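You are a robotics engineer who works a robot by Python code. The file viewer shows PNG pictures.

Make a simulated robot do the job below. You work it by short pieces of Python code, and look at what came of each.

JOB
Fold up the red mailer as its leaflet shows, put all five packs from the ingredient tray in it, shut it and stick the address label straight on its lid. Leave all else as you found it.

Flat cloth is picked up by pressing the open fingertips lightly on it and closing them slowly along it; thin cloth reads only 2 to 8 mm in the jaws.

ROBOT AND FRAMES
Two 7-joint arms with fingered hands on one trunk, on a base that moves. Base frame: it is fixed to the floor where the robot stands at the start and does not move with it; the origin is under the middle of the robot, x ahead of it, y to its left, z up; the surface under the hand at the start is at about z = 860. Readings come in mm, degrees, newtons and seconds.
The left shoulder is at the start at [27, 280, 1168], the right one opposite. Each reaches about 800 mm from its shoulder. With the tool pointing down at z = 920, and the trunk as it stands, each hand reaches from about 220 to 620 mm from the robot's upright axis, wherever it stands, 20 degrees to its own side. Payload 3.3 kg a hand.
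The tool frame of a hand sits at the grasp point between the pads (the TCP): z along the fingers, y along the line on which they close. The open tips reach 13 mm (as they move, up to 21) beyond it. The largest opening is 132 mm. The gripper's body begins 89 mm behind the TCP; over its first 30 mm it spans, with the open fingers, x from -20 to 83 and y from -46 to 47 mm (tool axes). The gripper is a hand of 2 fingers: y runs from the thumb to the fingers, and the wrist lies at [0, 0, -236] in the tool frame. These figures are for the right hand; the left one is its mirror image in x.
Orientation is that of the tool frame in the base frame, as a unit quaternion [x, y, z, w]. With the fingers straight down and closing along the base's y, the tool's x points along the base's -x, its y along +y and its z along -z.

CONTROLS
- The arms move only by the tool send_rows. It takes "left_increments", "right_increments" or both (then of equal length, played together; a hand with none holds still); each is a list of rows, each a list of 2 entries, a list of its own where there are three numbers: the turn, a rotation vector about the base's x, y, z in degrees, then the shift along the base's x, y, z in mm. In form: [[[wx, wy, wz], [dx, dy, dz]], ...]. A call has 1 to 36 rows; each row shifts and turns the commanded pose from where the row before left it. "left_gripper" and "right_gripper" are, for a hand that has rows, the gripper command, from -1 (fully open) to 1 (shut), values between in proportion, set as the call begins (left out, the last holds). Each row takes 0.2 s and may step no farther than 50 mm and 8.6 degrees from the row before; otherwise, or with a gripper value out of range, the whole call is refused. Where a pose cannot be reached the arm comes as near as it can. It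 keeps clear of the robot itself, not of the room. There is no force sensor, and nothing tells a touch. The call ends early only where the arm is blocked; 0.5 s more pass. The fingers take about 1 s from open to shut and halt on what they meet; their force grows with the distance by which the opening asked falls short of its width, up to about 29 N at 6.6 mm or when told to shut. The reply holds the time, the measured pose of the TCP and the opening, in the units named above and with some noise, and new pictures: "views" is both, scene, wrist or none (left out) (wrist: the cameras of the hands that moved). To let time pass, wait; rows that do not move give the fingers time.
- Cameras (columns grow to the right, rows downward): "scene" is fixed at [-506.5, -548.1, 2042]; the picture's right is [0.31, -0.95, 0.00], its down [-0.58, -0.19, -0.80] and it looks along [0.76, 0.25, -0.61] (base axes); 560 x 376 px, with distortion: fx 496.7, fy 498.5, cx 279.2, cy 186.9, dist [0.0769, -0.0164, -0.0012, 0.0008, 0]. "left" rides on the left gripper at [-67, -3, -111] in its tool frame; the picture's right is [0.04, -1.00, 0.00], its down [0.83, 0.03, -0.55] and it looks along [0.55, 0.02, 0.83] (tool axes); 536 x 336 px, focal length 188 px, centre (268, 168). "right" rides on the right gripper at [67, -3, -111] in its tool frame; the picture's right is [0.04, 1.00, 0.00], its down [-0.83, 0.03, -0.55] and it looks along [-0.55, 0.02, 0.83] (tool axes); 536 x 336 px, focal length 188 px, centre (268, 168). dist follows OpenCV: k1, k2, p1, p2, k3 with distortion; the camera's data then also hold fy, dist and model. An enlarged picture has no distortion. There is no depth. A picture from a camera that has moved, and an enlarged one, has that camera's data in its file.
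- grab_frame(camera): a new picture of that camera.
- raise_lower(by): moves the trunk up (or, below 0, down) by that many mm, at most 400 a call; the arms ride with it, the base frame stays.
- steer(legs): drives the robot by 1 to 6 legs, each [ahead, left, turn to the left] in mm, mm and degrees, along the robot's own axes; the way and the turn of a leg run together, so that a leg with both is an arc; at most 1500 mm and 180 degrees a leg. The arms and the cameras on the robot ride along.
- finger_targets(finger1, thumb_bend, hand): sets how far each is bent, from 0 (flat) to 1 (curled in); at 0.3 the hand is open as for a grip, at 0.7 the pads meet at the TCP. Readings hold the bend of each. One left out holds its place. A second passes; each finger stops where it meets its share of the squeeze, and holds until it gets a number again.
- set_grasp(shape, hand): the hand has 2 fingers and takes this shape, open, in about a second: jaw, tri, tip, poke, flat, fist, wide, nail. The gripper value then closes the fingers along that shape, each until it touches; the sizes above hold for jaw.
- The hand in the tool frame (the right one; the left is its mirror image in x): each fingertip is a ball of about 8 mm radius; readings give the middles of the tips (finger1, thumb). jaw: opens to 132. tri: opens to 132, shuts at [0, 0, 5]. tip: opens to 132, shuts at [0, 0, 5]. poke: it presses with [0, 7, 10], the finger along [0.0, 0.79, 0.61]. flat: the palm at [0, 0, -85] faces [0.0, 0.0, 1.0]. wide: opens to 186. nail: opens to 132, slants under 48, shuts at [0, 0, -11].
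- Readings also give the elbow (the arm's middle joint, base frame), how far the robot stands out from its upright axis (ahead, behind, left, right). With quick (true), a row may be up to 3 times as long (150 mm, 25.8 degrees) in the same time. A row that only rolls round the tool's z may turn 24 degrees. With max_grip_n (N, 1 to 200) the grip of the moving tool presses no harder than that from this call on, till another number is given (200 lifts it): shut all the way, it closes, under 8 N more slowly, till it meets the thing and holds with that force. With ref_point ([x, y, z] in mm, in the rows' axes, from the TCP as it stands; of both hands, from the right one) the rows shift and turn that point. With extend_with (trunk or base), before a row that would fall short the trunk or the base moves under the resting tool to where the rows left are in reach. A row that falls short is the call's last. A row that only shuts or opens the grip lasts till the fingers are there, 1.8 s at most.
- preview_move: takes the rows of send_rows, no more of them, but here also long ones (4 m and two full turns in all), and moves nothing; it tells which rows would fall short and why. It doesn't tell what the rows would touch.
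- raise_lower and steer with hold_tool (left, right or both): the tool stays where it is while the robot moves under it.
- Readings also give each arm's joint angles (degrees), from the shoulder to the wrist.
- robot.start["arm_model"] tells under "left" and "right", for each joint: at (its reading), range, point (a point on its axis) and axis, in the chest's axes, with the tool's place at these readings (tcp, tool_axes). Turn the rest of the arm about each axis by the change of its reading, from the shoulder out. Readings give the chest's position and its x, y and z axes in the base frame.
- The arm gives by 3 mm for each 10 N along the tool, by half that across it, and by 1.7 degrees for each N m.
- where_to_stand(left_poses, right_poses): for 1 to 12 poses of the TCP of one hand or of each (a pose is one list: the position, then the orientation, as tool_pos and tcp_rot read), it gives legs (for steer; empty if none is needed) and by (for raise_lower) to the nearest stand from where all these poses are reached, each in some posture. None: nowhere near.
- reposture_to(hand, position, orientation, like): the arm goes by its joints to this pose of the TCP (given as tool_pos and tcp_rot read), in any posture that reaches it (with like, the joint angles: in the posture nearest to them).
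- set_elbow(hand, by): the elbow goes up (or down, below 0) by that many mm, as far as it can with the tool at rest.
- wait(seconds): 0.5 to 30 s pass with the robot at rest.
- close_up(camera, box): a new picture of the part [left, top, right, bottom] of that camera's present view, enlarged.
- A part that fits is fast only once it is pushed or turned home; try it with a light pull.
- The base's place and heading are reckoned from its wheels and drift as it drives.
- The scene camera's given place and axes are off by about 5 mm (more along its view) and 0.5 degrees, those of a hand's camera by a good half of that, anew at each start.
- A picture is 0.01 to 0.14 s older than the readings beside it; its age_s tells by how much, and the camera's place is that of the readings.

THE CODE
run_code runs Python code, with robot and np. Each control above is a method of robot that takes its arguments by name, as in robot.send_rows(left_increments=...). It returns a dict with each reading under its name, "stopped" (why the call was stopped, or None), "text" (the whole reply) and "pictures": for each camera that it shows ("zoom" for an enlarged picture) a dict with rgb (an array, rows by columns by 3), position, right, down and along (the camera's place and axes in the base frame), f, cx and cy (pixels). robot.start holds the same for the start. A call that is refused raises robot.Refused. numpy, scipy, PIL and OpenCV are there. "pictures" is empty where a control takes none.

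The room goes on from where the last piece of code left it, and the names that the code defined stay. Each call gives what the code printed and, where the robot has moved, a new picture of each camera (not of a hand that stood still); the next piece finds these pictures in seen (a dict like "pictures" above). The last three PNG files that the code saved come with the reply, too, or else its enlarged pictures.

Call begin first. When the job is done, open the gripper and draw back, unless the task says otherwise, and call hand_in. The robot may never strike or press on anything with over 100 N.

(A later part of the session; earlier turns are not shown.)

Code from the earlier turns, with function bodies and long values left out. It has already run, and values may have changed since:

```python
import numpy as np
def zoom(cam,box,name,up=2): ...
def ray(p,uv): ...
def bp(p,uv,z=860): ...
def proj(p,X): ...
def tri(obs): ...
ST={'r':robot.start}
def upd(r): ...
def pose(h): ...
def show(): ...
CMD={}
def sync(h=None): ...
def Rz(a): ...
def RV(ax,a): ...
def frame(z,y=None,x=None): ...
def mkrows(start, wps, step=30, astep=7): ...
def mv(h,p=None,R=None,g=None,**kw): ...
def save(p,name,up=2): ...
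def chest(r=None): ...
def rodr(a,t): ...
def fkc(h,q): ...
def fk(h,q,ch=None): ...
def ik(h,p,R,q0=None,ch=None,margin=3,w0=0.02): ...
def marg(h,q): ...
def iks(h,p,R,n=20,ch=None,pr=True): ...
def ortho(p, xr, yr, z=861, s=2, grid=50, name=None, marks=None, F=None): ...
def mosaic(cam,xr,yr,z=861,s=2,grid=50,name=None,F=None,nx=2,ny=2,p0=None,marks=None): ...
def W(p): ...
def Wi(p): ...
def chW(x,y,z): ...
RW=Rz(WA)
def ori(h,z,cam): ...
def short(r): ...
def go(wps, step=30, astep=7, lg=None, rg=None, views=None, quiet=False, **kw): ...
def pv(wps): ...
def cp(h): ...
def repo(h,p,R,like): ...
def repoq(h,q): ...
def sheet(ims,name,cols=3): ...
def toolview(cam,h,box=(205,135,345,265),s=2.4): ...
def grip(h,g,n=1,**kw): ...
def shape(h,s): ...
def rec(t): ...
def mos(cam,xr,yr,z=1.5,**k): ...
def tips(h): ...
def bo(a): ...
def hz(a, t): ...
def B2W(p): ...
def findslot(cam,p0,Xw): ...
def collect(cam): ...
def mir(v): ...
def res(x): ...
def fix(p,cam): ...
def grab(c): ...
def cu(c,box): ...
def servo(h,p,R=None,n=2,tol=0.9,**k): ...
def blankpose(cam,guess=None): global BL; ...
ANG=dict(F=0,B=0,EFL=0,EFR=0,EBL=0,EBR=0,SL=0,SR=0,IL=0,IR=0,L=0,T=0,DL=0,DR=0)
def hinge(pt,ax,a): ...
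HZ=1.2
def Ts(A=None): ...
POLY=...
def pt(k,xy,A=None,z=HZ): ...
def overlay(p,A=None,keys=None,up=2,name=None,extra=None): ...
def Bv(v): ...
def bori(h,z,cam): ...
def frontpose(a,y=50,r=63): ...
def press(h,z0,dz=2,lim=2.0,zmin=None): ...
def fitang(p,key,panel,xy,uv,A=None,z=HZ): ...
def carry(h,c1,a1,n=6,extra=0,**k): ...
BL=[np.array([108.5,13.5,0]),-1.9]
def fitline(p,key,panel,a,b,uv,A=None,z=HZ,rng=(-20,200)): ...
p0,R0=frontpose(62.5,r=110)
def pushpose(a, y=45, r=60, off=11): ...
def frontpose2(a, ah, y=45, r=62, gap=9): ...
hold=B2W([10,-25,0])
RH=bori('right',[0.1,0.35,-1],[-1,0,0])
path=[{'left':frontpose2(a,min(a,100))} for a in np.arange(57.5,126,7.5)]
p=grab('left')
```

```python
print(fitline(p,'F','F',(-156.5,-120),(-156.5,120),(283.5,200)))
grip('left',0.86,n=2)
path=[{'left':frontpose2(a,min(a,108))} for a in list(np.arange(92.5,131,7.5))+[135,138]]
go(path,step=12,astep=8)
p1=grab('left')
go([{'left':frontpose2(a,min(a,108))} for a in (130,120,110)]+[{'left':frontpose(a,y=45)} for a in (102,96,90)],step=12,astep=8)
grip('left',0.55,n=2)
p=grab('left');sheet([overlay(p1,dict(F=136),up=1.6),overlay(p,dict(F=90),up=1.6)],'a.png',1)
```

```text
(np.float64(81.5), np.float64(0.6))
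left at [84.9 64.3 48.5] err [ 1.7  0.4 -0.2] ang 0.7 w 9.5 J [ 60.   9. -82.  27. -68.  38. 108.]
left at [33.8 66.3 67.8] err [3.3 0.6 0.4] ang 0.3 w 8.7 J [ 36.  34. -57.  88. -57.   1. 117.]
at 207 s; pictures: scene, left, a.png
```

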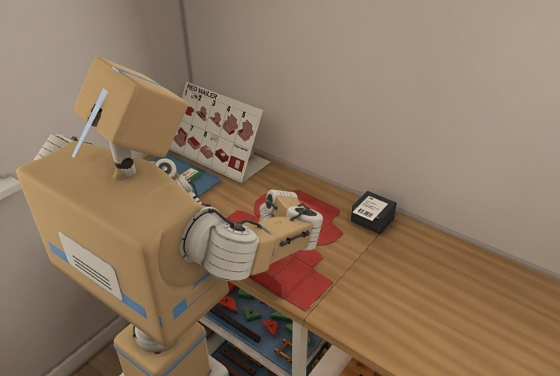

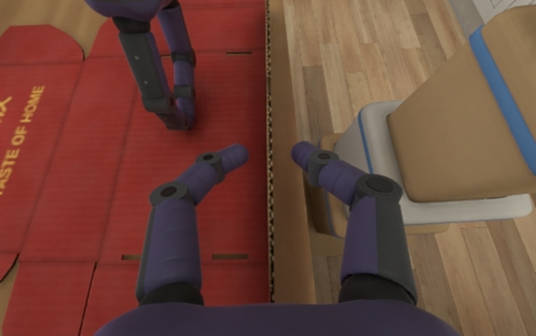

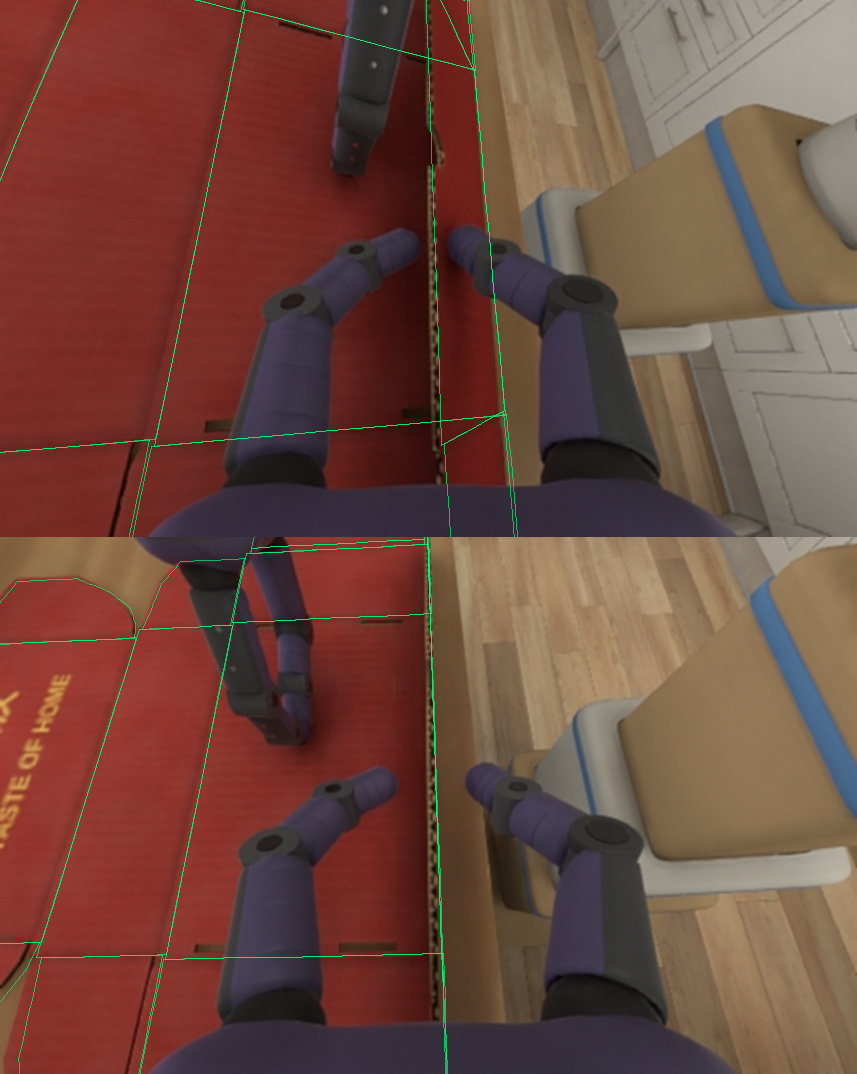

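```python
ANG['F']=91.5
FJ={132:[(61,-45),(71,-12),(74,5),(-60,-45),(-74,-12),(-74,5)],66:[(58,-43),(53,-9),(41,5),(-60,-45),(-49,-12),(-41,5)],33:[(50,-41),(39,-7),(24.5,5),(-53,-42),(-35,-11),(-24.5,5)],0:[(38,-38),(24,-5),(8,5),(-39,-38),(-17,-10),(-8,5)]}
def handS(h,w):
    ks=sorted(FJ);A=np.array([FJ[k] for k in ks],float)
    J=np.array([[np.interp(w,ks,A[:,i,j]) for j in(0,1)] for i in range(6)]);S_=[];N=[]
    for nm,b,k in(('f',(29,-87),J[:3]),('t',(-29,-87),J[3:])):
        ch=[np.array(b,float),*k]
        for i,(r_,n_) in enumerate(((10,5),(9,4),(8.5,2))):
            for s_ in np.arange(n_)/n_: q=ch[i]*(1-s_)+ch[i+1]*s_;S_.append([0,q[0],q[1],r_]);N.append(nm+str(i+1))
        S_.append([0,*ch[3],8]);N.append(nm+'tip')
    for y in(-26,0,26):
        for z in(-110,-130): S_.append([0,y,z,23]);N.append('palm')
    for z in(-180,-210,-240): S_.append([0,0,z,42]);N.append('wrist')
    sg=1 if h=='right' else -1
    for x,z,r_ in((68,-114,19),(45,-135,14)): S_.append([sg*x,0,z,r_]);N.append('cam')
    return np.array(S_),N
def handW(h,p,R,w):
    S_,N=handS(h,w);return np.array(p)+(RW.inv()*R).apply(S_[:,:3]),S_[:,3],N
def dpoly(P,poly):
    poly=np.array(poly,float);a=poly;b=np.roll(poly,-1,0);e=b-a
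    d=P[:,None,:2]-a[None];t=np.clip((d*e).sum(2)/(e*e).sum(1),0,1);dd=np.linalg.norm(d-t[...,None]*e,axis=2).min(1)
    cr=e[None,:,0]*d[...,1]-e[None,:,1]*d[...,0];ins=(cr>=0).all(1)|(cr<=0).all(1)
    return np.hypot(np.where(ins,0,dd),P[:,2]-HZ)-1.2
def clear(h,p,R,w,A=None,lim=6,Tg=None,other=None):
    C,rad,N=handW(h,p,R,w);out={}
    L=Rz(-BL[1]).apply(C-BL[0]);T=Ts(A)
    for k in POLY:
        Tk=T[k] if Tg is None else Tg@T[k];Ti=np.linalg.inv(Tk);d=dpoly(L@Ti[:3,:3].T+Ti[:3,3],POLY[k])-rad
        for i in np.where(d<lim)[0]: out[k+':'+N[i]]=min(out.get(k+':'+N[i],99),round(float(d[i]),1))
    d=np.hypot(np.maximum(3-C[:,0],0),np.maximum(C[:,2],0))-rad
    for i in np.where(d<lim)[0]: out['table:'+N[i]]=min(out.get('table:'+N[i],99),round(float(d[i]),1))
    if other:
        C2,r2,N2=handW(*other);d=np.linalg.norm(C[:,None]-C2[None],axis=2)-rad[:,None]-r2[None]
        if d.min()<lim+10: i,j=np.unravel_index(d.argmin(),d.shape);out['other '+N2[j]+':'+N[i]]=round(float(d.min()),1)
    return out
def ikb(h,p,R,cz=None,q0s=None):
    ch=chest();ch=(ch[0]+np.array([0,0,0 if cz is None else cz-Wi(ch[0])[2]]),ch[1])
    o=iks(h,W(p),R,n=10,ch=ch,pr=False)
    return ('m%d'%o[0][0],np.round(o[0][1]).astype(int).tolist()) if o else None
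# pre-fold: floor lifted about the back crease, right hand pins the back wall
for z in([0.45,0.6,-0.66],[0.35,0.65,-0.67],[0.5,0.7,-0.5]):
    R=bori('right',z,[0,-0.5,-1][:0]+[-1,0,0.5]);z=np.array(z)/np.linalg.norm(z)
    for cam in([-1,0,0],[0,1,1],[1,0,1]):
        R=bori('right',z,cam);p=B2W(np.array([135,-85,12])-5*z)
        print(z.round(2),cam,ikb('right',p,R),ikb('right',p,R,430))
        for a in(0,30,55):
            Tg=hinge([80,0,HZ],[0,1,0],a);print('    ',a,clear('right',p,R,0,dict(B=a),Tg=Tg))
```

```text
[ 0.5  0.6 -0.7] [-1, 0, 0] ('m39', [49, 16, -76, 49, -22, 1, 23]) ('m47', [62, 25, -93, 69, -19, -4, 43])
     0 {'B:t2': -0.0, 'B:t3': -2.4, 'B:ttip': -3.8, 'EBR:t2': 0.9, 'table:t2': 2.4, 'table:t3': 0.0, 'table:ttip': -1.4}
     30 {'B:t2': -0.0, 'B:t3': -2.4, 'B:ttip': -3.8, 'EBR:t2': 0.9, 'table:t2': 2.4, 'table:t3': 0.0, 'table:ttip': -1.4}
     55 {'floor:cam': -4.5, 'B:t2': -0.0, 'B:t3': -2.4, 'B:ttip': -3.8, 'EFR:wrist': -22.8, 'EBR:t2': 0.9, 'SR:cam': -9.9, 'table:t2': 2.4, 'table:t3': 0.0, 'table:ttip': -1.4}
[ 0.5  0.6 -0.7] [0, 1, 1] ('m39', [53, 17, -88, 50, -16, 3, 124]) ('m34', [36, 11, -27, 62, -47, -27, 88])
     0 {'B:ftip': 4.2, 'B:t3': 2.1, 'B:ttip': -1.0, 'table:t3': 4.5, 'table:ttip': 1.4}
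     30 {'B:ftip': 4.2, 'B:t3': 2.1, 'B:ttip': -1.0, 'table:t3': 4.5, 'table:ttip': 1.4}
     55 {'floor:t2': 5.8, 'B:ftip': 4.2, 'B:t3': 2.1, 'B:ttip': -1.0, 'EFR:wrist': -22.8, 'SR:palm': 4.4, 'table:t3': 4.5, 'table:ttip': 1.4}
[ 0.5  0.6 -0.7] [1, 0, 1] ('m27', [35, 4, -19, 43, -40, -21, 127]) ('m23', [36, 11, -27, 62, -47, -27, 148])
     0 {'B:f2': 0.8, 'B:f3': -2.6, 'B:ftip': -1.8, 'B:ttip': 5.0, 'EBR:f2': 1.4, 'EBR:f3': 3.8, 'table:f2': 3.2, 'table:f3': -0.2, 'table:ftip': 0.6}
     30 {'B:f2': 0.8, 'B:f3': -2.6, 'B:ftip': -1.8, 'B:ttip': 5.0, 'EBR:f2': 1.4, 'EBR:f3': 3.8, 'table:f2': 3.2, 'table:f3': -0.2, 'table:ftip': 0.6}
     55 {'B:f2': 0.8, 'B:f3': -2.6, 'B:ftip': -1.8, 'B:ttip': 5.0, 'EFR:wrist': -22.8, 'EBR:f2': 1.4, 'EBR:f3': 3.8, 'table:f2': 3.2, 'table:f3': -0.2, 'table:ftip': 0.6}
[ 0.3  0.7 -0.7] [-1, 0, 0] ('m35', [57, 13, -93, 38, -19, 17, 36]) ('m45', [65, 22, -94, 60, -23, 8, 44])
     0 {'B:t2': -0.3, 'B:t3': -2.6, 'B:ttip': -4.0, 'EBR:t2': 0.6, 'table:t2': 2.1, 'table:t3': -0.2, 'table:ttip': -1.6}
     30 {'B:t2': -0.3, 'B:t3': -2.6, 'B:ttip': -4.0, 'EBR:t2': 0.6, 'table:t2': 2.1, 'table:t3': -0.2, 'table:ttip': -1.6}
     55 {'floor:cam': 1.8, 'B:t2': -0.3, 'B:t3': -2.6, 'B:ttip': -4.0, 'EFR:wrist': -5.7, 'EBR:t2': 0.6, 'SR:cam': -19.3, 'table:t2': 2.1, 'table:t3': -0.2, 'table:ttip': -1.6}
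[ 0.3  0.7 -0.7] [0, 1, 1] ('m31', [54, 11, -75, 34, -31, 13, 110]) ('m44', [60, 22, -83, 59, -30, 5, 126])
     0 {'B:ftip': 3.6, 'B:t3': 3.0, 'B:ttip': -0.4, 'table:ftip': 6.0, 'table:t3': 5.4, 'table:ttip': 2.0}
     30 {'B:ftip': 3.6, 'B:t3': 3.0, 'B:ttip': -0.4, 'table:ftip': 6.0, 'table:t3': 5.4, 'table:ttip': 2.0}
     55 {'B:ftip': 3.6, 'B:t3': 3.0, 'B:ttip': -0.4, 'EFR:wrist': -5.7, 'table:ftip': 6.0, 'table:t3': 5.4, 'table:ttip': 2.0}
[ 0.3  0.7 -0.7] [1, 0, 1] ('m22', [51, 6, -53, 24, -41, 6, 148]) ('m21', [45, 12, -34, 50, -53, -16, 150])
     0 {'B:f2': -0.2, 'B:f3': -3.5, 'B:ftip': -2.2, 'B:ttip': 5.4, 'EBR:f2': 0.7, 'EBR:f3': 3.9, 'table:f2': 2.2, 'table:f3': -1.1, 'table:ftip': 0.2}
     30 {'B:f2': -0.2, 'B:f3': -3.5, 'B:ftip': -2.2, 'B:ttip': 5.4, 'EBR:f2': 0.7, 'EBR:f3': 3.9, 'table:f2': 2.2, 'table:f3': -1.1, 'table:ftip': 0.2}
     55 {'B:f2': -0.2, 'B:f3': -3.5, 'B:ftip': -2.2, 'B:ttip': 5.4, 'EFR:wrist': -5.7, 'EBR:f2': 0.7, 'EBR:f3': 3.9, 'table:f2': 2.2, 'table:f3': -1.1, 'table:ftip': 0.2}
[ 0.5  0.7 -0.5] [-1, 0, 0] ('m38', [53, 16, -108, 43, 11, 15, 54]) ('m48', [46, 26, -72, 65, -17, 3, 29])
     0 {'B:t2': -7.6, 'B:t3': -5.3, 'B:ttip': -4.9, 'EBR:t1': -4.0, 'EBR:t2': -9.5, 'table:t1': -1.6, 'table:t2': -7.1, 'table:t3': -2.9, 'table:ttip': -2.5}
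     30 {'floor:cam': 0.6, 'B:t2': -7.6, 'B:t3': -5.3, 'B:ttip': -4.9, 'EBR:t1': -4.0, 'EBR:t2': -9.5, 'SR:cam': -8.1, 'table:t1': -1.6, 'table:t2': -7.1, 'table:t3': -2.9, 'table:ttip': -2.5}
     55 {'B:t2': -7.6, 'B:t3': -5.3, 'B:ttip': -4.9, 'EBR:t1': -4.0, 'EBR:t2': -9.5, 'SR:palm': -1.7, 'SR:wrist': -11.9, 'SR:cam': -9.8, 'RR:palm': -0.7, 'RR:wrist': -14.0, 'IR:palm': 2.0, 'IR:wrist': -22.2, 'table:t1': -1.6, 'table:t2': -7.1, 'table:t3': -2.9, 'table:ttip': -2.5}
[ 0.5  0.7 -0.5] [0, 1, 1] ('m22', [36, -1, 7, 25, -46, -15, 37]) ('m45', [40, 23, -56, 64, -27, 0, 103])
     0 {'B:ftip': 4.5, 'B:t2': 3.6, 'B:t3': 0.4, 'B:ttip': -1.3, 'table:t2': 6.0, 'table:t3': 2.8, 'table:ttip': 1.1}
     30 {'floor:t2': 5.6, 'B:ftip': 4.5, 'B:t2': 3.6, 'B:t3': 0.4, 'B:ttip': -1.3, 'table:t2': 6.0, 'table:t3': 2.8, 'table:ttip': 1.1}
     55 {'floor:t1': -0.2, 'floor:t2': 0.2, 'B:ftip': 4.5, 'B:t2': 3.6, 'B:t3': 0.4, 'B:ttip': -1.3, 'SR:t1': 1.0, 'SR:palm': -13.3, 'SR:wrist': -11.9, 'RR:wrist': -14.0, 'IR:wrist': -22.2, 'table:t2': 6.0, 'table:t3': 2.8, 'table:ttip': 1.1}
[ 0.5  0.7 -0.5] [1, 0, 1] ('m29', [37, 6, -26, 32, -39, 2, 125]) ('m29', [32, 14, -28, 60, -41, -10, 143])
     0 {'B:f2': -3.9, 'B:f3': -5.8, 'B:ftip': -2.4, 'B:ttip': 5.6, 'EBR:f2': -2.7, 'EBR:f3': 3.3, 'table:f2': -1.5, 'table:f3': -3.4, 'table:ftip': 0.0}
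     30 {'B:f2': -3.9, 'B:f3': -5.8, 'B:ftip': -2.4, 'B:ttip': 5.6, 'EBR:f2': -2.7, 'EBR:f3': 3.3, 'table:f2': -1.5, 'table:f3': -3.4, 'table:ftip': 0.0}
     55 {'B:f2': -3.9, 'B:f3': -5.8, 'B:ftip': -2.4, 'B:ttip': 5.6, 'EBR:f2': -2.7, 'EBR:f3': 3.3, 'SR:wrist': -11.9, 'RR:wrist': -14.0, 'IR:wrist': -22.2, 'table:f2': -1.5, 'table:f3': -3.4, 'table:ftip': 0.0}
at 207 s; pictures: none, as the robot has not moved
```

```python
def tiprel(h,R,w,which):
    # offset (W axes) from the TCP to a fingertip's middle
    return (RW.inv()*R).apply([0,(8+w/2)*(1 if which=='f' else -1),5])
def hookpose(a,ah,w=40,r=88,y=-97,yaw=22,rad=18):
    # hand attitude given for a panel standing at 90, then rolled to ah
    z=hz(90-yaw,rad);cam=np.array([0,0,1.])
    Rr=RV([0,-1,0],ah-90);R=bori('right',Rr.apply(z),Rr.apply(cam))
    ball=B2W(np.array([80,y,HZ])+RV([0,-1,0],a).apply([r,0,-9.2]))
    yv=(RW.inv()*R).apply([0,1,0]);which='f' if yv@Bv(Rr.apply([1,0,0]))>0 else 't'
    return ball-tiprel('right',R,w,which),R
for yaw in(10,22):
  print('yaw',yaw)
  for a,ah in((22,75),(30,75),(45,80),(60,85),(90,90),(115,110),(137,125)):
    p,R=hookpose(a,ah,yaw=yaw);print(a,p,ikb('right',p,R,400),clear('right',p,R,40,dict(B=a),lim=4))
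```

```text
yaw 10
22 [243.5 -87.1  34.5] None {'L:f2': 3.1, 'L:f3': 1.5, 'L:ftip': -0.0, 'DR:f1': -9.9, 'DR:f2': -3.0, 'DR:f3': 3.6}
30 [239.3 -86.9  46.1] None {'L:f3': 2.3, 'L:ftip': 0.0, 'DR:f1': -7.6, 'DR:f2': -0.1}
45 [226.5 -86.5  63.4] ('m30', [65, 19, -89, 35, -27, 55, 142]) {'L:f3': 3.2, 'L:ftip': 0.0, 'DR:f1': -9.4, 'DR:f2': 3.6}
60 [209.3 -86.   76.8] ('m41', [60, 27, -74, 51, -37, 42, 130]) {'L:f3': 4.0, 'L:ftip': -0.0, 'DR:f1': -7.0}
90 [166.3 -84.5  90.7] ('m43', [49, 36, -62, 75, -38, 28, 128]) {'L:ftip': -0.0, 'DR:f1': -2.7}
115 [129.5 -83.3  76.6] ('m34', [64, 43, -112, 89, 17, 23, 134]) {'L:ftip': -0.0, 'DR:f1': -1.1}
137 [103.3 -82.5  52.9] ('m55', [22, 38, -48, 88, -26, 23, 86]) {'L:ftip': -0.0, 'EFR:palm': -3.2, 'DR:f1': 0.3, 'DR:cam': -7.8}
yaw 22
22 [244.3 -81.2  34.3] ('m33', [57, 17, -66, 35, -41, 35, 132]) {'L:f2': 2.0, 'L:f3': 0.5, 'L:ftip': -0.0, 'DR:f1': -4.9, 'DR:f2': -9.2, 'DR:f3': 1.6}
30 [240.1 -81.1  45.9] ('m26', [55, 15, -47, 31, -57, 23, 116]) {'L:f2': 3.1, 'L:f3': 1.2, 'L:ftip': 0.0, 'DR:f1': -6.7, 'DR:f2': -7.3, 'DR:f3': 2.8}
45 [227.4 -80.6  63.3] ('m20', [44, 17, -26, 48, -63, 6, 111]) {'L:f3': 1.9, 'L:ftip': 0.0, 'DR:f1': -8.9, 'DR:f2': -4.8}
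60 [210.2 -80.1  76.8] ('m31', [50, 34, -66, 73, -27, 20, 140]) {'L:f3': 2.6, 'L:ftip': -0.0, 'DR:f1': -11.1, 'DR:f2': -2.1}
90 [167.2 -78.7  90.7] ('m27', [26, 24, -21, 85, -56, 0, 118]) {'L:f3': 3.8, 'L:ftip': -0.0, 'DR:f1': -10.8}
115 [130.3 -77.4  76.8] ('m48', [20, 37, -44, 95, -22, 11, 106]) {'L:f3': 3.9, 'L:ftip': -0.0, 'DR:f1': -9.7}
137 [104.1 -76.6  53.3] ('m53', [9, 31, -36, 90, -22, 20, 81]) {'L:ftip': -0.0, 'EFR:t1': 3.2, 'EFR:palm': -20.6, 'DR:f1': -8.2}
at 207 s; pictures: none, as the robot has not moved
```

```python
go({'right':(cp('right')+[0,-40,130],None),'left':(cp('left')+[0,30,60],None)})
blankpose('right')
r=upd(robot.raise_lower(by=-70,hold_tool='both'));sync();print(Wi(chest()[0]))
zp=np.array([0.3,0.65,-0.67]);zp/=np.linalg.norm(zp)
RP=bori('right',zp,[0,1,1]);pin=B2W(np.array([135,-100,12])-5*zp)
wp=[{'right':([130,-130,150],bori('right',[0.25,0.5,-0.8],[-1,0.5,0]))},{'right':(pin+[0,0,70],RP)}]
pv(wp+[{'right':(pin,RP)}]);go(wp)
def liftpose(a,y=20,r=60,hd=-50,lag=0):
    Tg=hinge([80,0,0],[0,1,0],a);Rh=RV([0,1,0],91.5+a-lag)
    z=Rh.apply(hz(hd,0));cam=Rh.apply(-hz(hd+90,0))
    tip=(Tg@Ts()['F']@np.array([-80-r,y,HZ,1]))[:3]
    return B2W(tip-5*z),bori('left',z,cam)
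for hd in(-50,-65):
  q=ST['r']['left_joint angles']
  for a in(0,25,50):
    p,R=liftpose(a,hd=hd);q,e=ik('left',W(p),R,q);print(hd,a,p,np.round(q),round(e,1),clear('left',p,R,2,dict(B=a),Tg=hinge([80,0,0],[0,1,0],a),other=('right',pin,RP,0),lim=2))
  pv([{'left':liftpose(a,hd=hd)} for a in (0,10,20,30,40,50)])
```

```text
left at [ 33.1  95.9 128.4] err [2.7 0.2 1. ] ang 0.5 w 29.6 J [ 39.  41. -51. 100. -63.   4. 127.]
right at [119.6 -51.9 138.5] err [ 1.6 -0.8  0.5] ang 0.6 w 0.0 J [ 76.  15. -84.  85. -70. -12.  67.]
blank [114.   16.8] -2.9 n 4
[-298.6   -3.7  426.6]
PV: every row is in reach
right at [244.4 -95.   84. ] err [ 2.4 -1.9 -1.4] ang 0.4 w 0.0 J [ 60.  26. -60.  67. -52.  -4. 123.]
-50 0 [36.9 44.6 64.4] [ 44.  33. -55.  97. -64.   0. 131.] 0.0 {'F:ftip': -0.2, 'F:ttip': -0.2}
-50 25 [ 78.9  42.5 125.3] [ 68.  19. -66.  58. -81.  27. 135.] 0.0 {'F:ftip': -0.2, 'F:ttip': -0.2}
-50 50 [142.7  39.2 162.7] [  81.   -5. -132.   11.  -44.  103.  169.] 28.9 {'F:ftip': -0.2, 'F:ttip': -0.2}
PV: left hand would fall short: row 6 (row 6: joint 7 at its end (1 is at the shoulder); short by 19.0 mm and 6.0 degrees; the last pose is in reach with the trunk moved by -100.0 mm; with extend_with the robot looks for a place from which the rows are in reach)
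-65 0 [36.9 45.3 63.3] [ 37.  35. -53.  88. -55.  16. 118.] 0.0 {'F:ftip': -0.2, 'F:ttip': -0.2}
-65 25 [ 78.5  43.2 124.3] [ 56.  25. -57.  65. -73.  31. 134.] 0.0 {'F:ftip': -0.2, 'F:ttip': -0.2}
-65 50 [141.9  40.  162. ] [  76.   -0. -117.   11.  -43.   97.  169.] 4.7 {'F:ftip': -0.2, 'F:ttip': -0.2}
PV: every row is in reach
at 213 s; pictures: scene, right, left, 356_zoom.png, 357_zoom.png, 358_zoom.png
```

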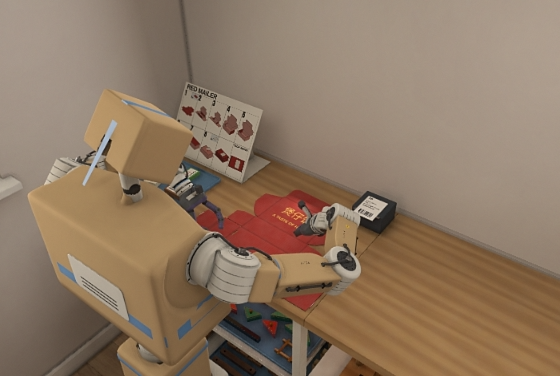

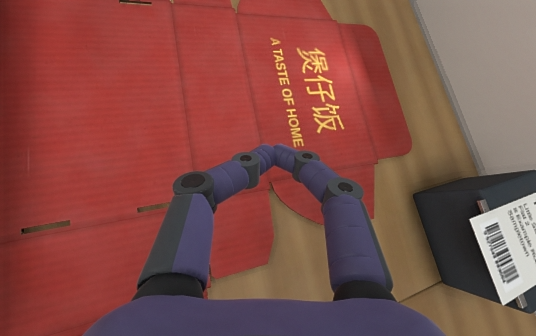

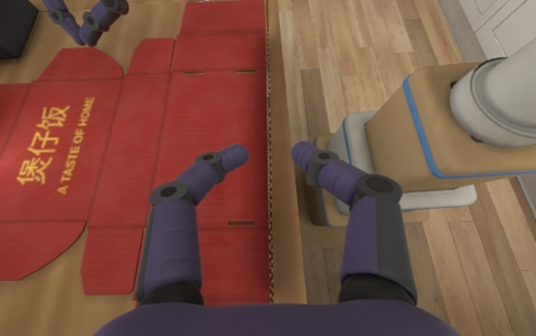

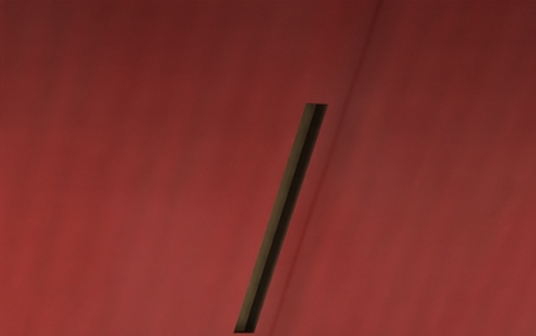

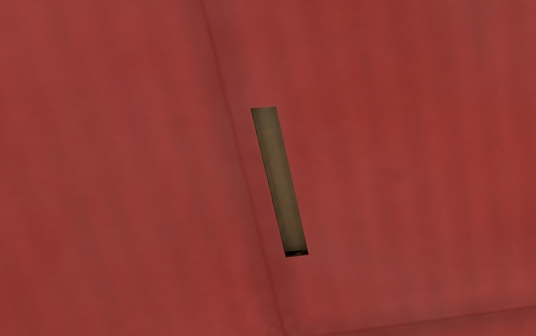

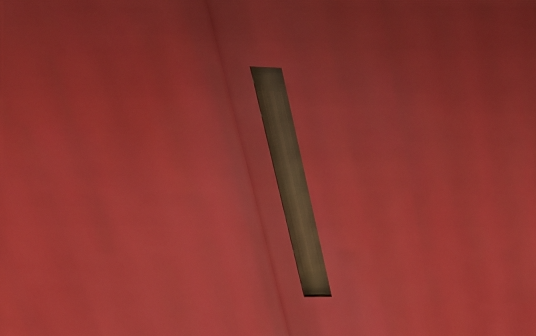

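```python
p,R=liftpose(0,hd=-62)
mv('left',p+[0,0,45],R);servo('left',p,R,n=1)
grip('left',1,n=3,max_grip_n=20);print(ST['r']['left_width'])
go(carry('left',(92,8),0,extra=2),step=6,astep=3)
blankpose('right',[93,8,-0.5])
print(tips('left'),liftpose(0,hd=-62)[0],cp('left'))
overlay(grab('left'),name='a.png')
```

```text
left at [ 33.2  45.2 107.5] err [-3.7 -0.1 -1. ] ang 0.2 w 29.6 J [ 39.  37. -48. 101. -60.  10. 130.]
left at [33.2 45.2 62.7] err [-3.7 -0.1 -0.8] ang 0.2 w 29.6 J [ 36.  35. -52.  92. -57.  12. 120.]
left servo at [37.7 44.7 63.9] cmd [39.9 45.3 64.2]
1.0
left at [14.2 32.3 62.1] err [-2.4 -0.4 -2.1] ang 0.3 w 1.3 J [ 29.  37. -49. 103. -52.   3. 125.]
only 0 slots
[[17.9 29.  60.3]
 [ 4.5 28.6 60.2]] [14.8 33.1 63.5] [16.6 32.6 64.2]
at 220 s; pictures: scene, left, a.png
```

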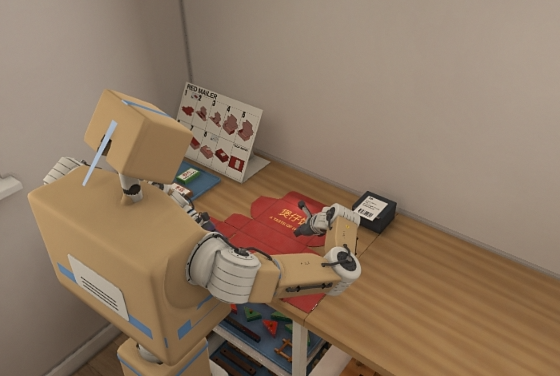

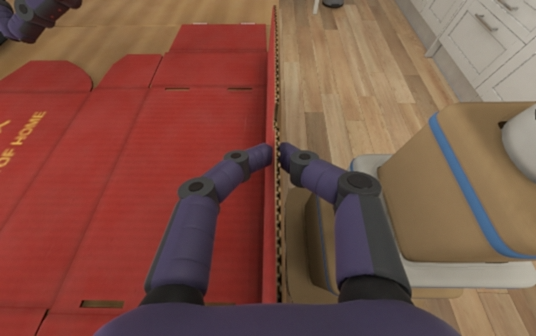

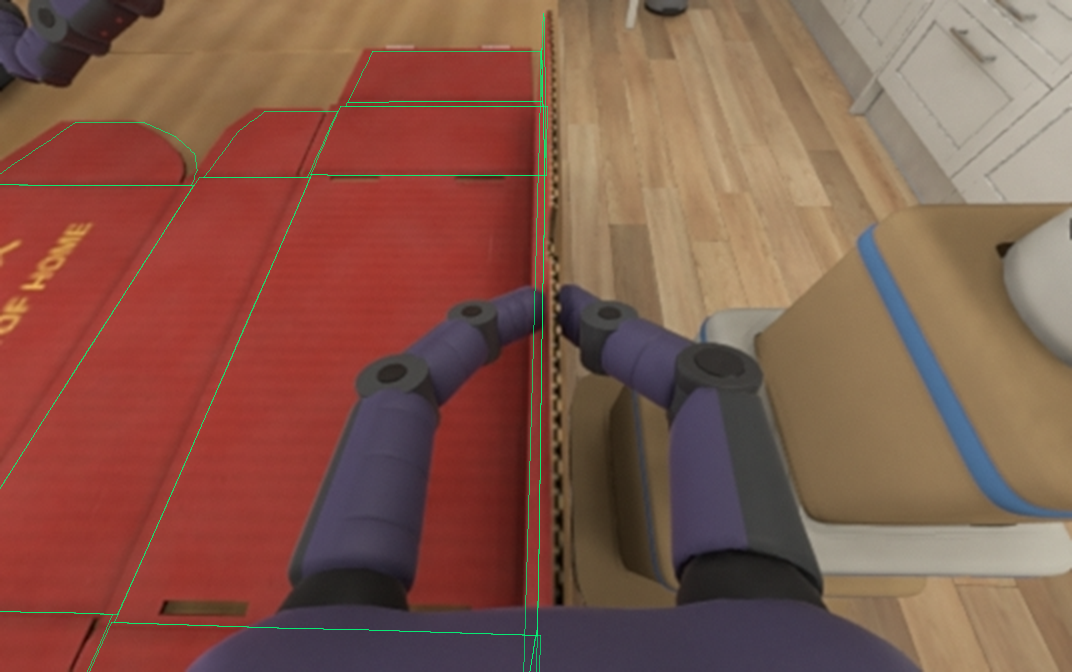

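```python
mv('left',cp('left')+[-3,0,0]);mv('left',cp('left')+[6,0,0])
mos('left',(-20,260),(-160,200),name='a.png',s=2.5,nx=1,ny=1,grid=20)
mos('right',(-20,260),(-160,200),name='b.png',s=2.5,nx=1,ny=1,grid=20)
```

```text
left at [10.3 33.  64.4] err [-3.4  0.3  0.2] ang 0.4 w 1.3 J [ 29.  37. -49. 103. -52.   3. 126.]
left at [17.7 31.6 64.3] err [-2.  -1.1  0.1] ang 0.3 w 1.3 J [ 30.  36. -49. 102. -52.   4. 125.]
at 221 s; pictures: scene, left, a.png, b.png
```

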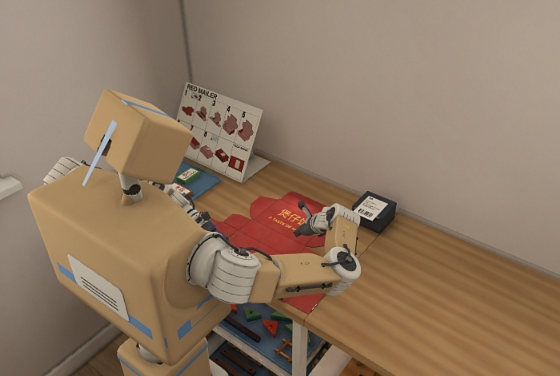

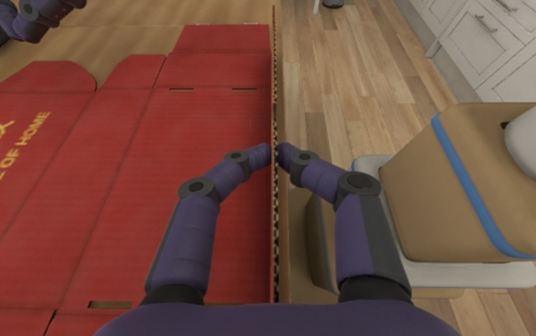

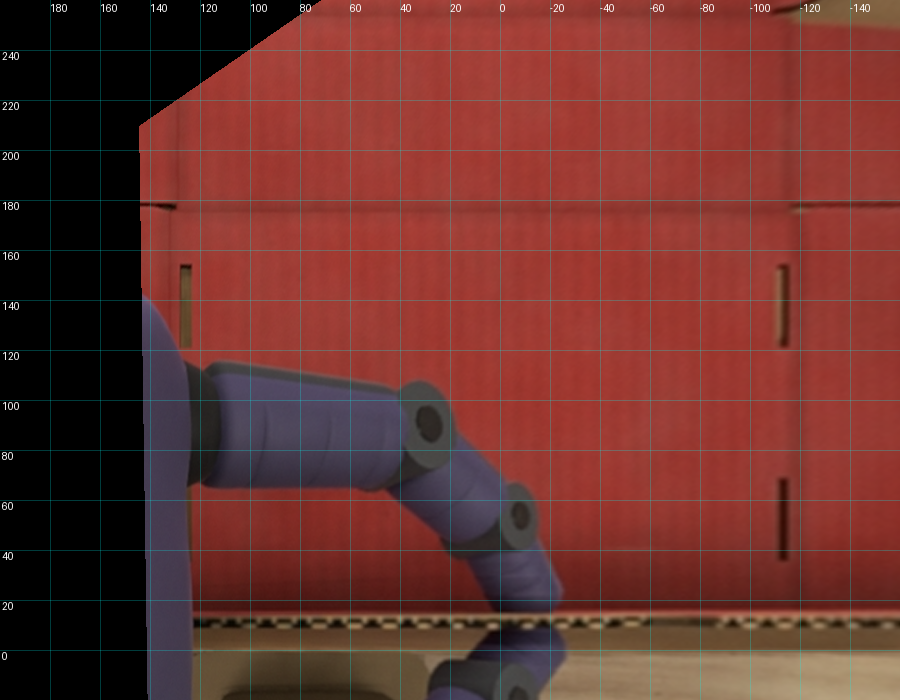

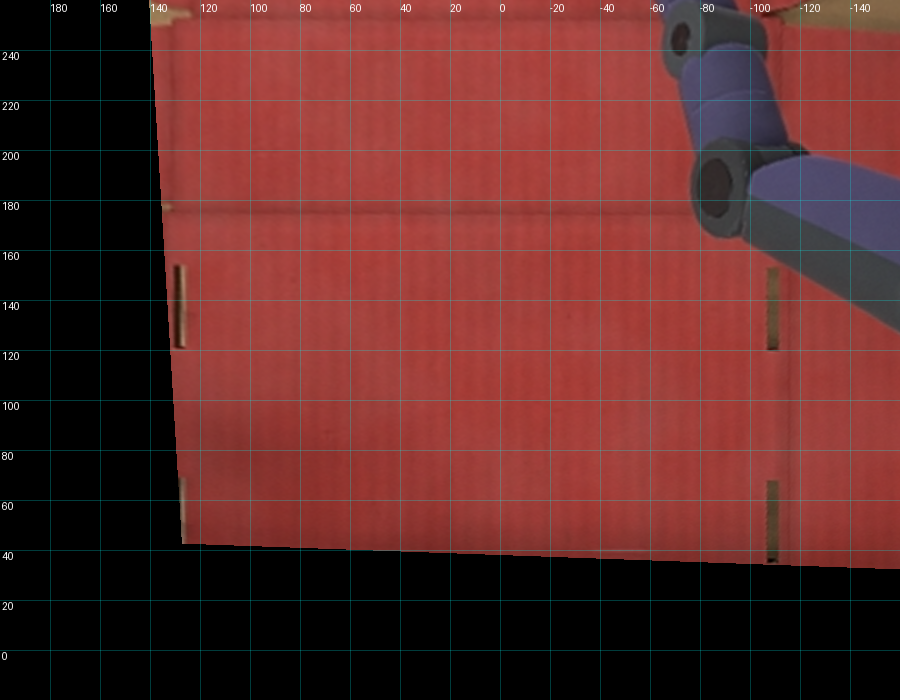

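```python
BL=[np.array([95,8.5,0]),-0.1]
RP=bori('right',zp,[0,1,1]);pin=B2W(np.array([133,-98,12])-5*zp)
mv('right',pin+[0,0,40],RP);mv('right',pin+[0,0,8]);mv('right',pin+[0,0,-6],step=4);print(tips('right'))
P0,R0=cp('left')+[-2,0,0],CMD['left'][1]
def lift(a,lag=0):
    c=B2W([80,0,1]);ax=Bv([0,1,0])
    return c+RV(ax,a).apply(P0-c),RW*RV(ax,a-lag)*RW.inv()*R0
pv([{'left':lift(a,a*0.15)} for a in(10,20,30,40,50,55)])
go([{'left':lift(a,a*0.15)} for a in np.arange(5,31,5)],step=10,views='wrist')
```

```text
right at [226.5 -95.   55.2] err [ 0.2 -2.  -0.2] ang 0.2 w 0.0 J [ 57.  26. -61.  67. -50.  -2. 118.]
right at [225.5 -93.8  21.9] err [-0.8 -0.8 -1.5] ang 0.3 w 0.0 J [ 56.  24. -65.  61. -45.   1. 116.]
right at [224.7 -94.2  14.8] err [-1.6 -1.1  5.4] ang 0.5 w 0.0 J [ 55.  23. -66.  58. -44.   3. 114.]
[[233.2 -93.1  13. ]
 [225.2 -92.5  13.3]]
PV: every row is in reach
left at [ 69.2  33.4 135.5] err [-1.1  0.8  1.1] ang 0.4 w 1.3 J [ 51.  27. -49.  79. -72.  21. 146.]
at 227 s; pictures: scene, right, left
```

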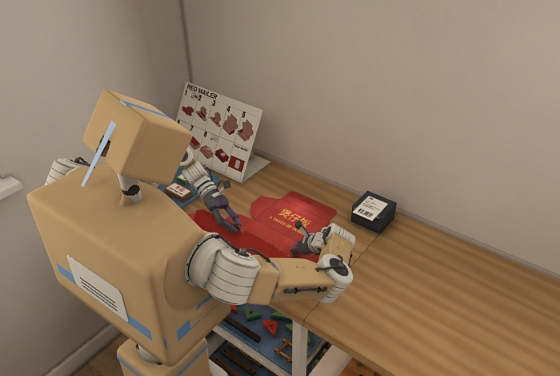

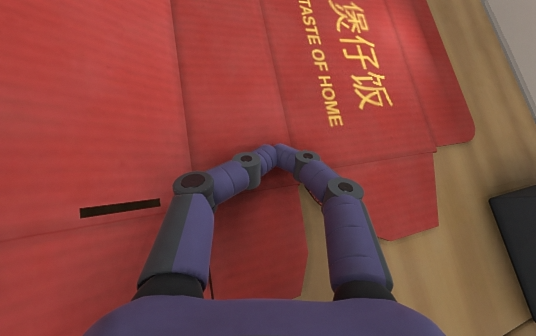

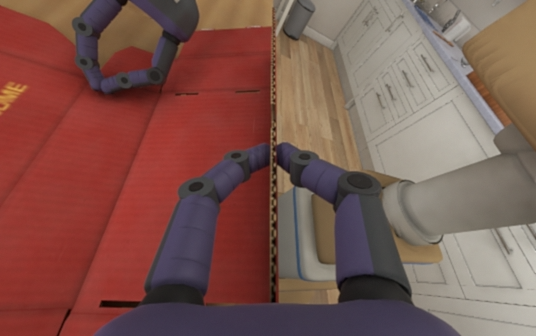

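```python
def overlayG(p,A,Tg,**k):
    global Ts
    old=Ts
    try:
        Ts=lambda A_=None:{kk:Tg@v for kk,v in old(A_).items()}
        return overlay(p,A,**k)
    finally: Ts=old
Tg=hinge([80,0,0],[0,1,0],30)
sheet([overlayG(grab('left'),dict(B=30),Tg,up=1.6),overlayG(grab('right'),dict(B=30),Tg,up=1.6)],'a.png',1)
zoom('scene',[170,160,370,310],'b.png')
```

```text
at 227 s; pictures: a.png, b.png
```

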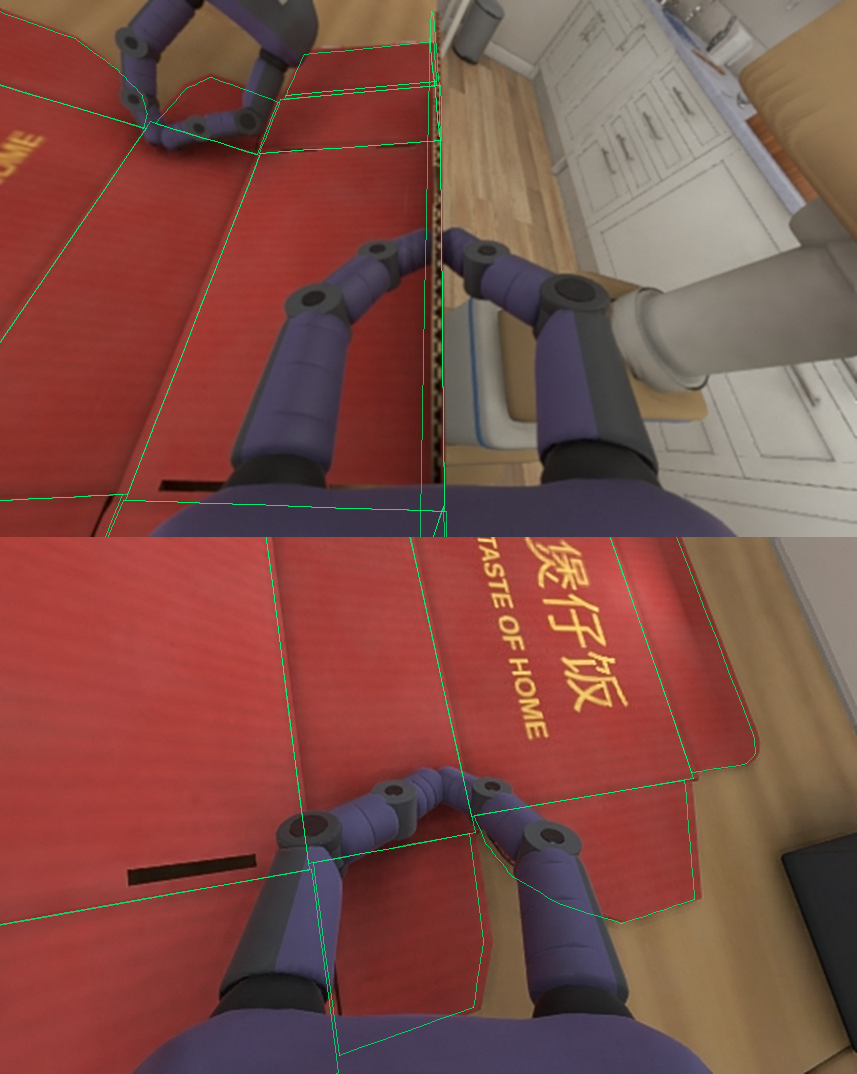

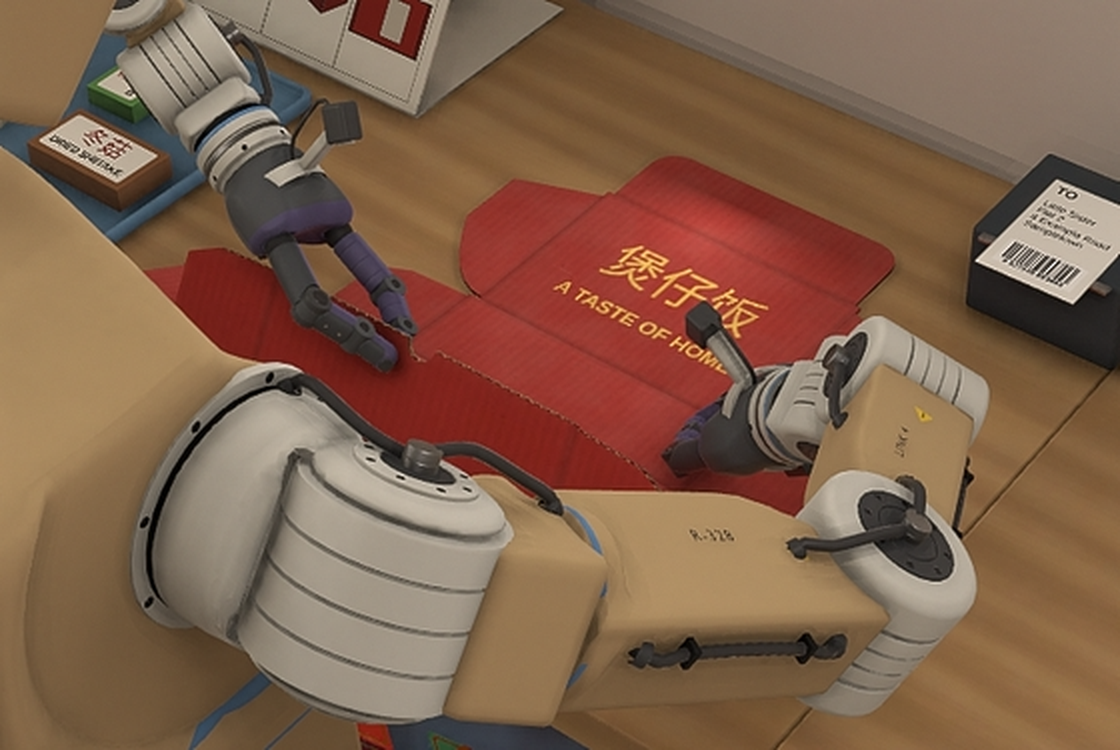

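```python
for a in(45,50,54): print(a,clear('right',Wi(pose('right')[0]),pose('right')[1],0,dict(B=a),Tg=hinge([80,0,0],[0,1,0],a),lim=8))
go([{'left':lift(a,a*0.15)} for a in (35,40,45,49,52)],step=8)
Tg=hinge([80,0,0],[0,1,0],52)
a=overlayG(grab('left'),dict(B=52),Tg,up=1.6)
go([{'left':lift(a_,a_*0.15)} for a_ in (46,40,35,30,26)],step=10)
mv('right',cp('right')+[10,-50,110],step=15)
go([{'left':lift(a_,a_*0.15)} for a_ in (20,15,10,5,0)],step=10)
grip('left',0.5,n=2)
sheet([a,overlay(grab('left'),dict(B=24),up=1.6)],'a.png',1)
```

```text
45 {'B:ftip': 4.0, 'B:t3': 4.1, 'B:ttip': 0.5, 'table:ftip': 6.1, 'table:t3': 6.2, 'table:ttip': 2.6}
50 {'B:ftip': 4.1, 'B:t3': 4.2, 'B:ttip': 0.6, 'table:ftip': 6.1, 'table:t3': 6.2, 'table:ttip': 2.6}
54 {'B:ftip': 4.1, 'B:t3': 4.3, 'B:ttip': 0.7, 'table:ftip': 6.1, 'table:t3': 6.2, 'table:ttip': 2.6}
left at [127.1  33.4 162.9] err [-0.8  1.  -1.1] ang 0.4 w 1.3 J [ 79.  10. -94.  34. -67.  68. 150.]
left at [ 61.3  32.9 126.9] err [0.1 0.4 0.1] ang 0.1 w 1.4 J [ 50.  31. -54.  85. -65.  20. 148.]
right at [ 238.1 -144.3  119.2] err [ 1.8 -1.2 -0.2] ang 0.4 w 0.0 J [ 64.  33. -59.  70. -59.   2. 122.]
left at [17.4 32.9 65.1] err [-0.2  0.2  0.9] ang 0.2 w 1.3 J [ 32.  38. -54. 102. -48.   5. 127.]
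at 238 s; pictures: scene, right, left, a.png
```

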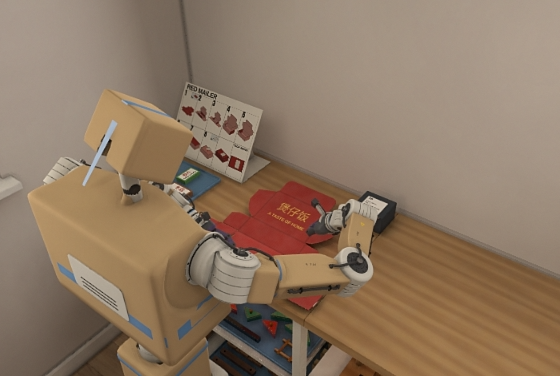

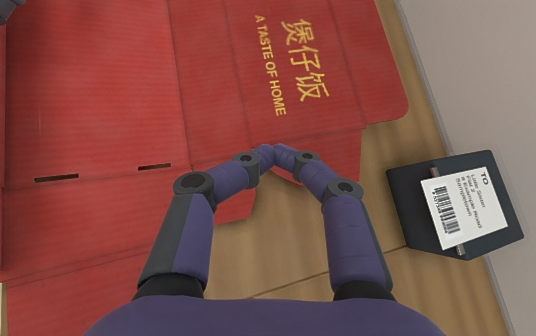

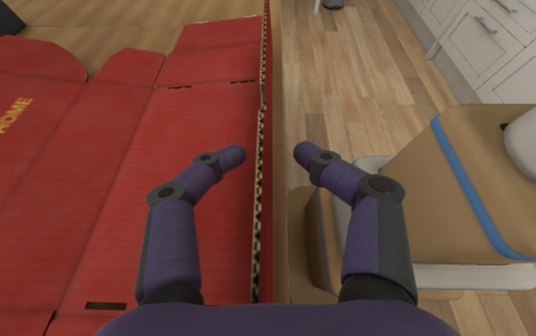

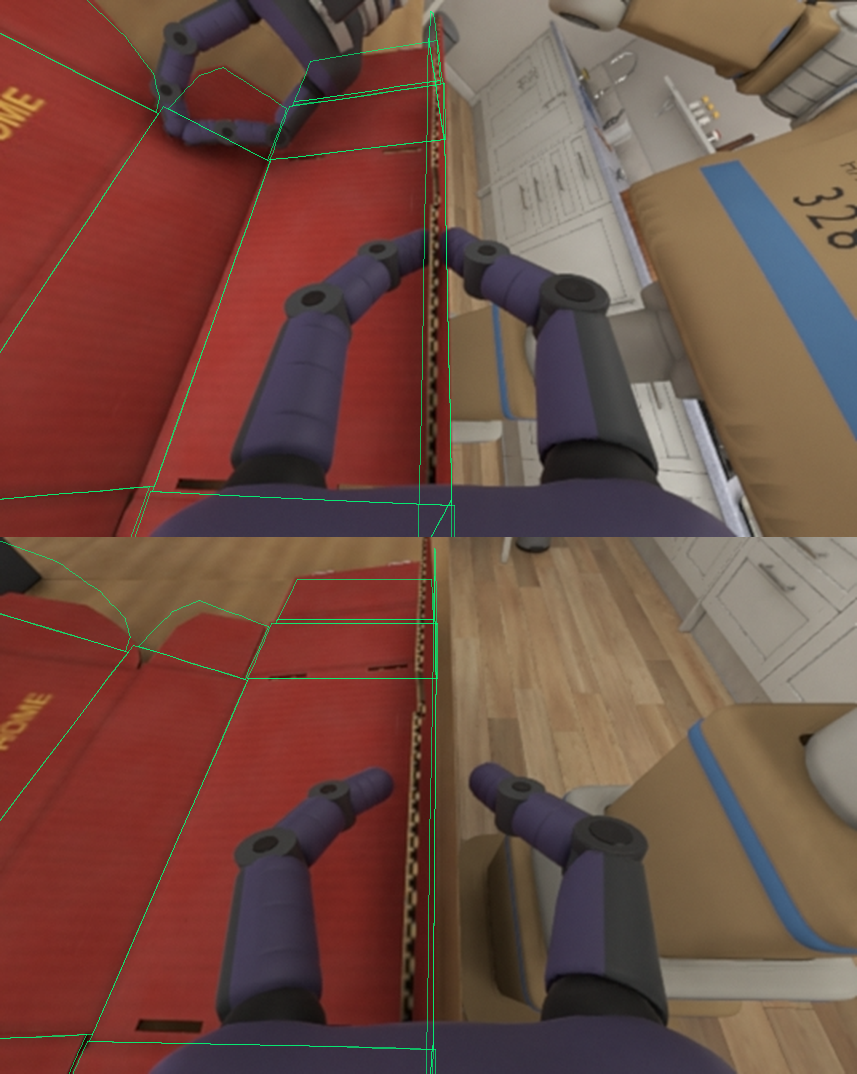

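```python
def holdpose(h,xy,z,cam,w=0,zs=2.2):
    z=np.array(z,float);z/=np.linalg.norm(z);R=bori(h,z,cam)
    C,rad,N=handW(h,[0,0,0],R,w);i=np.argmin(C[:,2]-rad)
    p=B2W([xy[0],xy[1],0])-Bv(5*z);p[2]=zs-(C[i,2]-rad[i])
    return p,R,N[i]
for xy in((-15,20),(-20,60),(-25,95)):
  for z in([0.0,-0.7,-0.7],[0.15,-0.75,-0.6],[0,-0.82,-0.57]):
    for cam in([0,-1,1],[-1,-0.3,0.3]):
        p,R,n=holdpose('left',xy,z,cam);mx=None
        for a in range(90,146,5):
            c={k:v for k,v in clear('left',p,R,0,dict(B=a),lim=2).items() if not k.startswith(('floor','table','SL'))}
            if c: break
            mx=a
        print(xy,z,cam,n,'max',mx,c,ikb('left',p,R))
```

```text
(-15, 20) [0.0, -0.7, -0.7] [0, -1, 1] ttip max 105 {'DL:wrist': -14.0} ('m3', [88, 17, -144, 87, 8, 13, 167])
(-15, 20) [0.0, -0.7, -0.7] [-1, -0.3, 0.3] ttip max 100 {'DL:wrist': 1.6} ('m45', [63, 29, -91, 85, -39, 7, 71])
(-15, 20) [0.15, -0.75, -0.6] [0, -1, 1] ttip max None {'F:palm': -4.6, 'EFL:palm': -1.3} ('m35', [35, 30, -55, 89, -48, -7, 118])
(-15, 20) [0.15, -0.75, -0.6] [-1, -0.3, 0.3] ttip max 115 {'DL:wrist': -5.9} ('m46', [44, 34, -71, 92, -38, -3, 60])
(-15, 20) [0, -0.82, -0.57] [0, -1, 1] ftip max 110 {'DL:palm': 2.0, 'DL:wrist': -9.5} ('m22', [39, 24, -50, 73, -61, 4, 110])
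(-15, 20) [0, -0.82, -0.57] [-1, -0.3, 0.3] ttip max 105 {'DL:wrist': 1.4} ('m53', [60, 32, -94, 81, -27, 18, 67])
(-20, 60) [0.0, -0.7, -0.7] [0, -1, 1] ttip max 110 {'DL:palm': -1.3, 'DL:wrist': -10.4} ('m23', [79, 32, -121, 90, -15, 15, 149])
(-20, 60) [0.0, -0.7, -0.7] [-1, -0.3, 0.3] ttip max 110 {'DL:wrist': -12.6} ('m49', [67, 36, -98, 89, -34, 11, 72])
(-20, 60) [0.15, -0.75, -0.6] [0, -1, 1] ttip max None {'EFL:palm': -8.6} ('m44', [49, 41, -80, 94, -31, 3, 127])
(-20, 60) [0.15, -0.75, -0.6] [-1, -0.3, 0.3] ttip max 120 {'DL:palm': -1.1, 'DL:wrist': -5.8} ('m48', [50, 42, -81, 95, -31, 3, 62])
(-20, 60) [0, -0.82, -0.57] [0, -1, 1] ftip max 115 {'L:cam': 0.9, 'DL:palm': -2.1, 'DL:wrist': -1.3, 'DL:cam': 0.0} ('m31', [68, 36, -111, 84, -13, 24, 140])
(-20, 60) [0, -0.82, -0.57] [-1, -0.3, 0.3] ttip max 115 {'DL:palm': -2.2, 'DL:wrist': -3.4} ('m47', [54, 37, -83, 83, -36, 19, 59])
(-25, 95) [0.0, -0.7, -0.7] [0, -1, 1] ttip max 115 {'DL:palm': -1.6, 'DL:cam': 0.1} ('m41', [60, 41, -87, 89, -42, 12, 131])
(-25, 95) [0.0, -0.7, -0.7] [-1, -0.3, 0.3] ttip max 115 {'DL:palm': -5.4} ('m46', [64, 41, -92, 90, -38, 13, 67])
(-25, 95) [0.15, -0.75, -0.6] [0, -1, 1] ttip max None {'F:t2': -0.9, 'EFL:t1': -1.9, 'EFL:t2': -1.2, 'EFL:palm': -9.8} ('m46', [48, 47, -80, 96, -31, 7, 126])
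(-25, 95) [0.15, -0.75, -0.6] [-1, -0.3, 0.3] ttip max 125 {'DL:palm': -10.9} ('m47', [48, 47, -78, 96, -32, 6, 60])
(-25, 95) [0, -0.82, -0.57] [0, -1, 1] ftip max 120 {'DL:cam': -10.3} ('m40', [62, 42, -100, 84, -23, 26, 132])
(-25, 95) [0, -0.82, -0.57] [-1, -0.3, 0.3] ttip max 120 {'DL:palm': -7.1} ('m39', [49, 41, -73, 82, -45, 20, 53])
at 238 s; pictures: none, as the robot has not moved
```

```python
mv('left',cp('left')+[0,20,70]);grip('left',1,max_grip_n=200)
pH,RHl,n=holdpose('left',(-10,15),[0.15,-0.75,-0.6],[-1,-0.3,0.3])
go([{'left':(pH+[0,30,130],RHl)},{'left':(pH+[0,0,25],RHl)}])
mv('left',pH+[0,0,-6],step=6);print(tips('left'))
mv('right',[170,-200,150],ori('right',[0.3,0.55,-0.75],[0,-1,0]))
blankpose('right')
sheet([overlay(grab('left'),dict(B=18),up=1.6),overlay(grab('right'),dict(B=18),up=1.6)],'a.png',1)
```

```text
left at [ 15.5  53.1 136.3] err [-2.1  0.5  2.1] ang 0.2 w 33.3 J [ 38.  45. -50. 115. -52.   6. 141.]
left at [80.5 28.4 43.7] err [-3.8  1.  -0.6] ang 0.6 w 0.0 J [ 45.  34. -66.  97. -44.  -6.  63.]
left at [82.4 26.8 17.4] err [-1.9 -0.6  4.1] ang 0.6 w 0.0 J [ 43.  32. -67.  91. -41.  -5.  58.]
[[85.9 19.9 18.5]
 [81.7 25.5 12.4]]
SHORT ['right hand out of reach, approached as far as the arm can: row 9 (row 9: joint 5, 7 at its end (1 is at the shoulder); short by 2.0 mm and 3.0 degrees)']
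right at [ 213.9 -166.3  129.2] J [ 46.  24. -16.  78. -84. -24. 173.]
Traceback (most recent call last):
  File "code52", line 5, in <module>
    mv('right',[170,-200,150],ori('right',[0.3,0.55,-0.75],[0,-1,0]))
    ~~^^^^^^^^^^^^^^^^^^^^^^^^^^^^^^^^^^^^^^^^^^^^^^^^^^^^^^^^^^^^^^^
  File "code5", line 56, in mv
    return go({h:(p,R)},**({'lg':g} if h=='left' else {'rg':g}),**kw)
  File "code14", line 21, in go
    raise RuntimeError('move fell short')
RuntimeError: move fell short
at 248 s; pictures: scene, right, left
```

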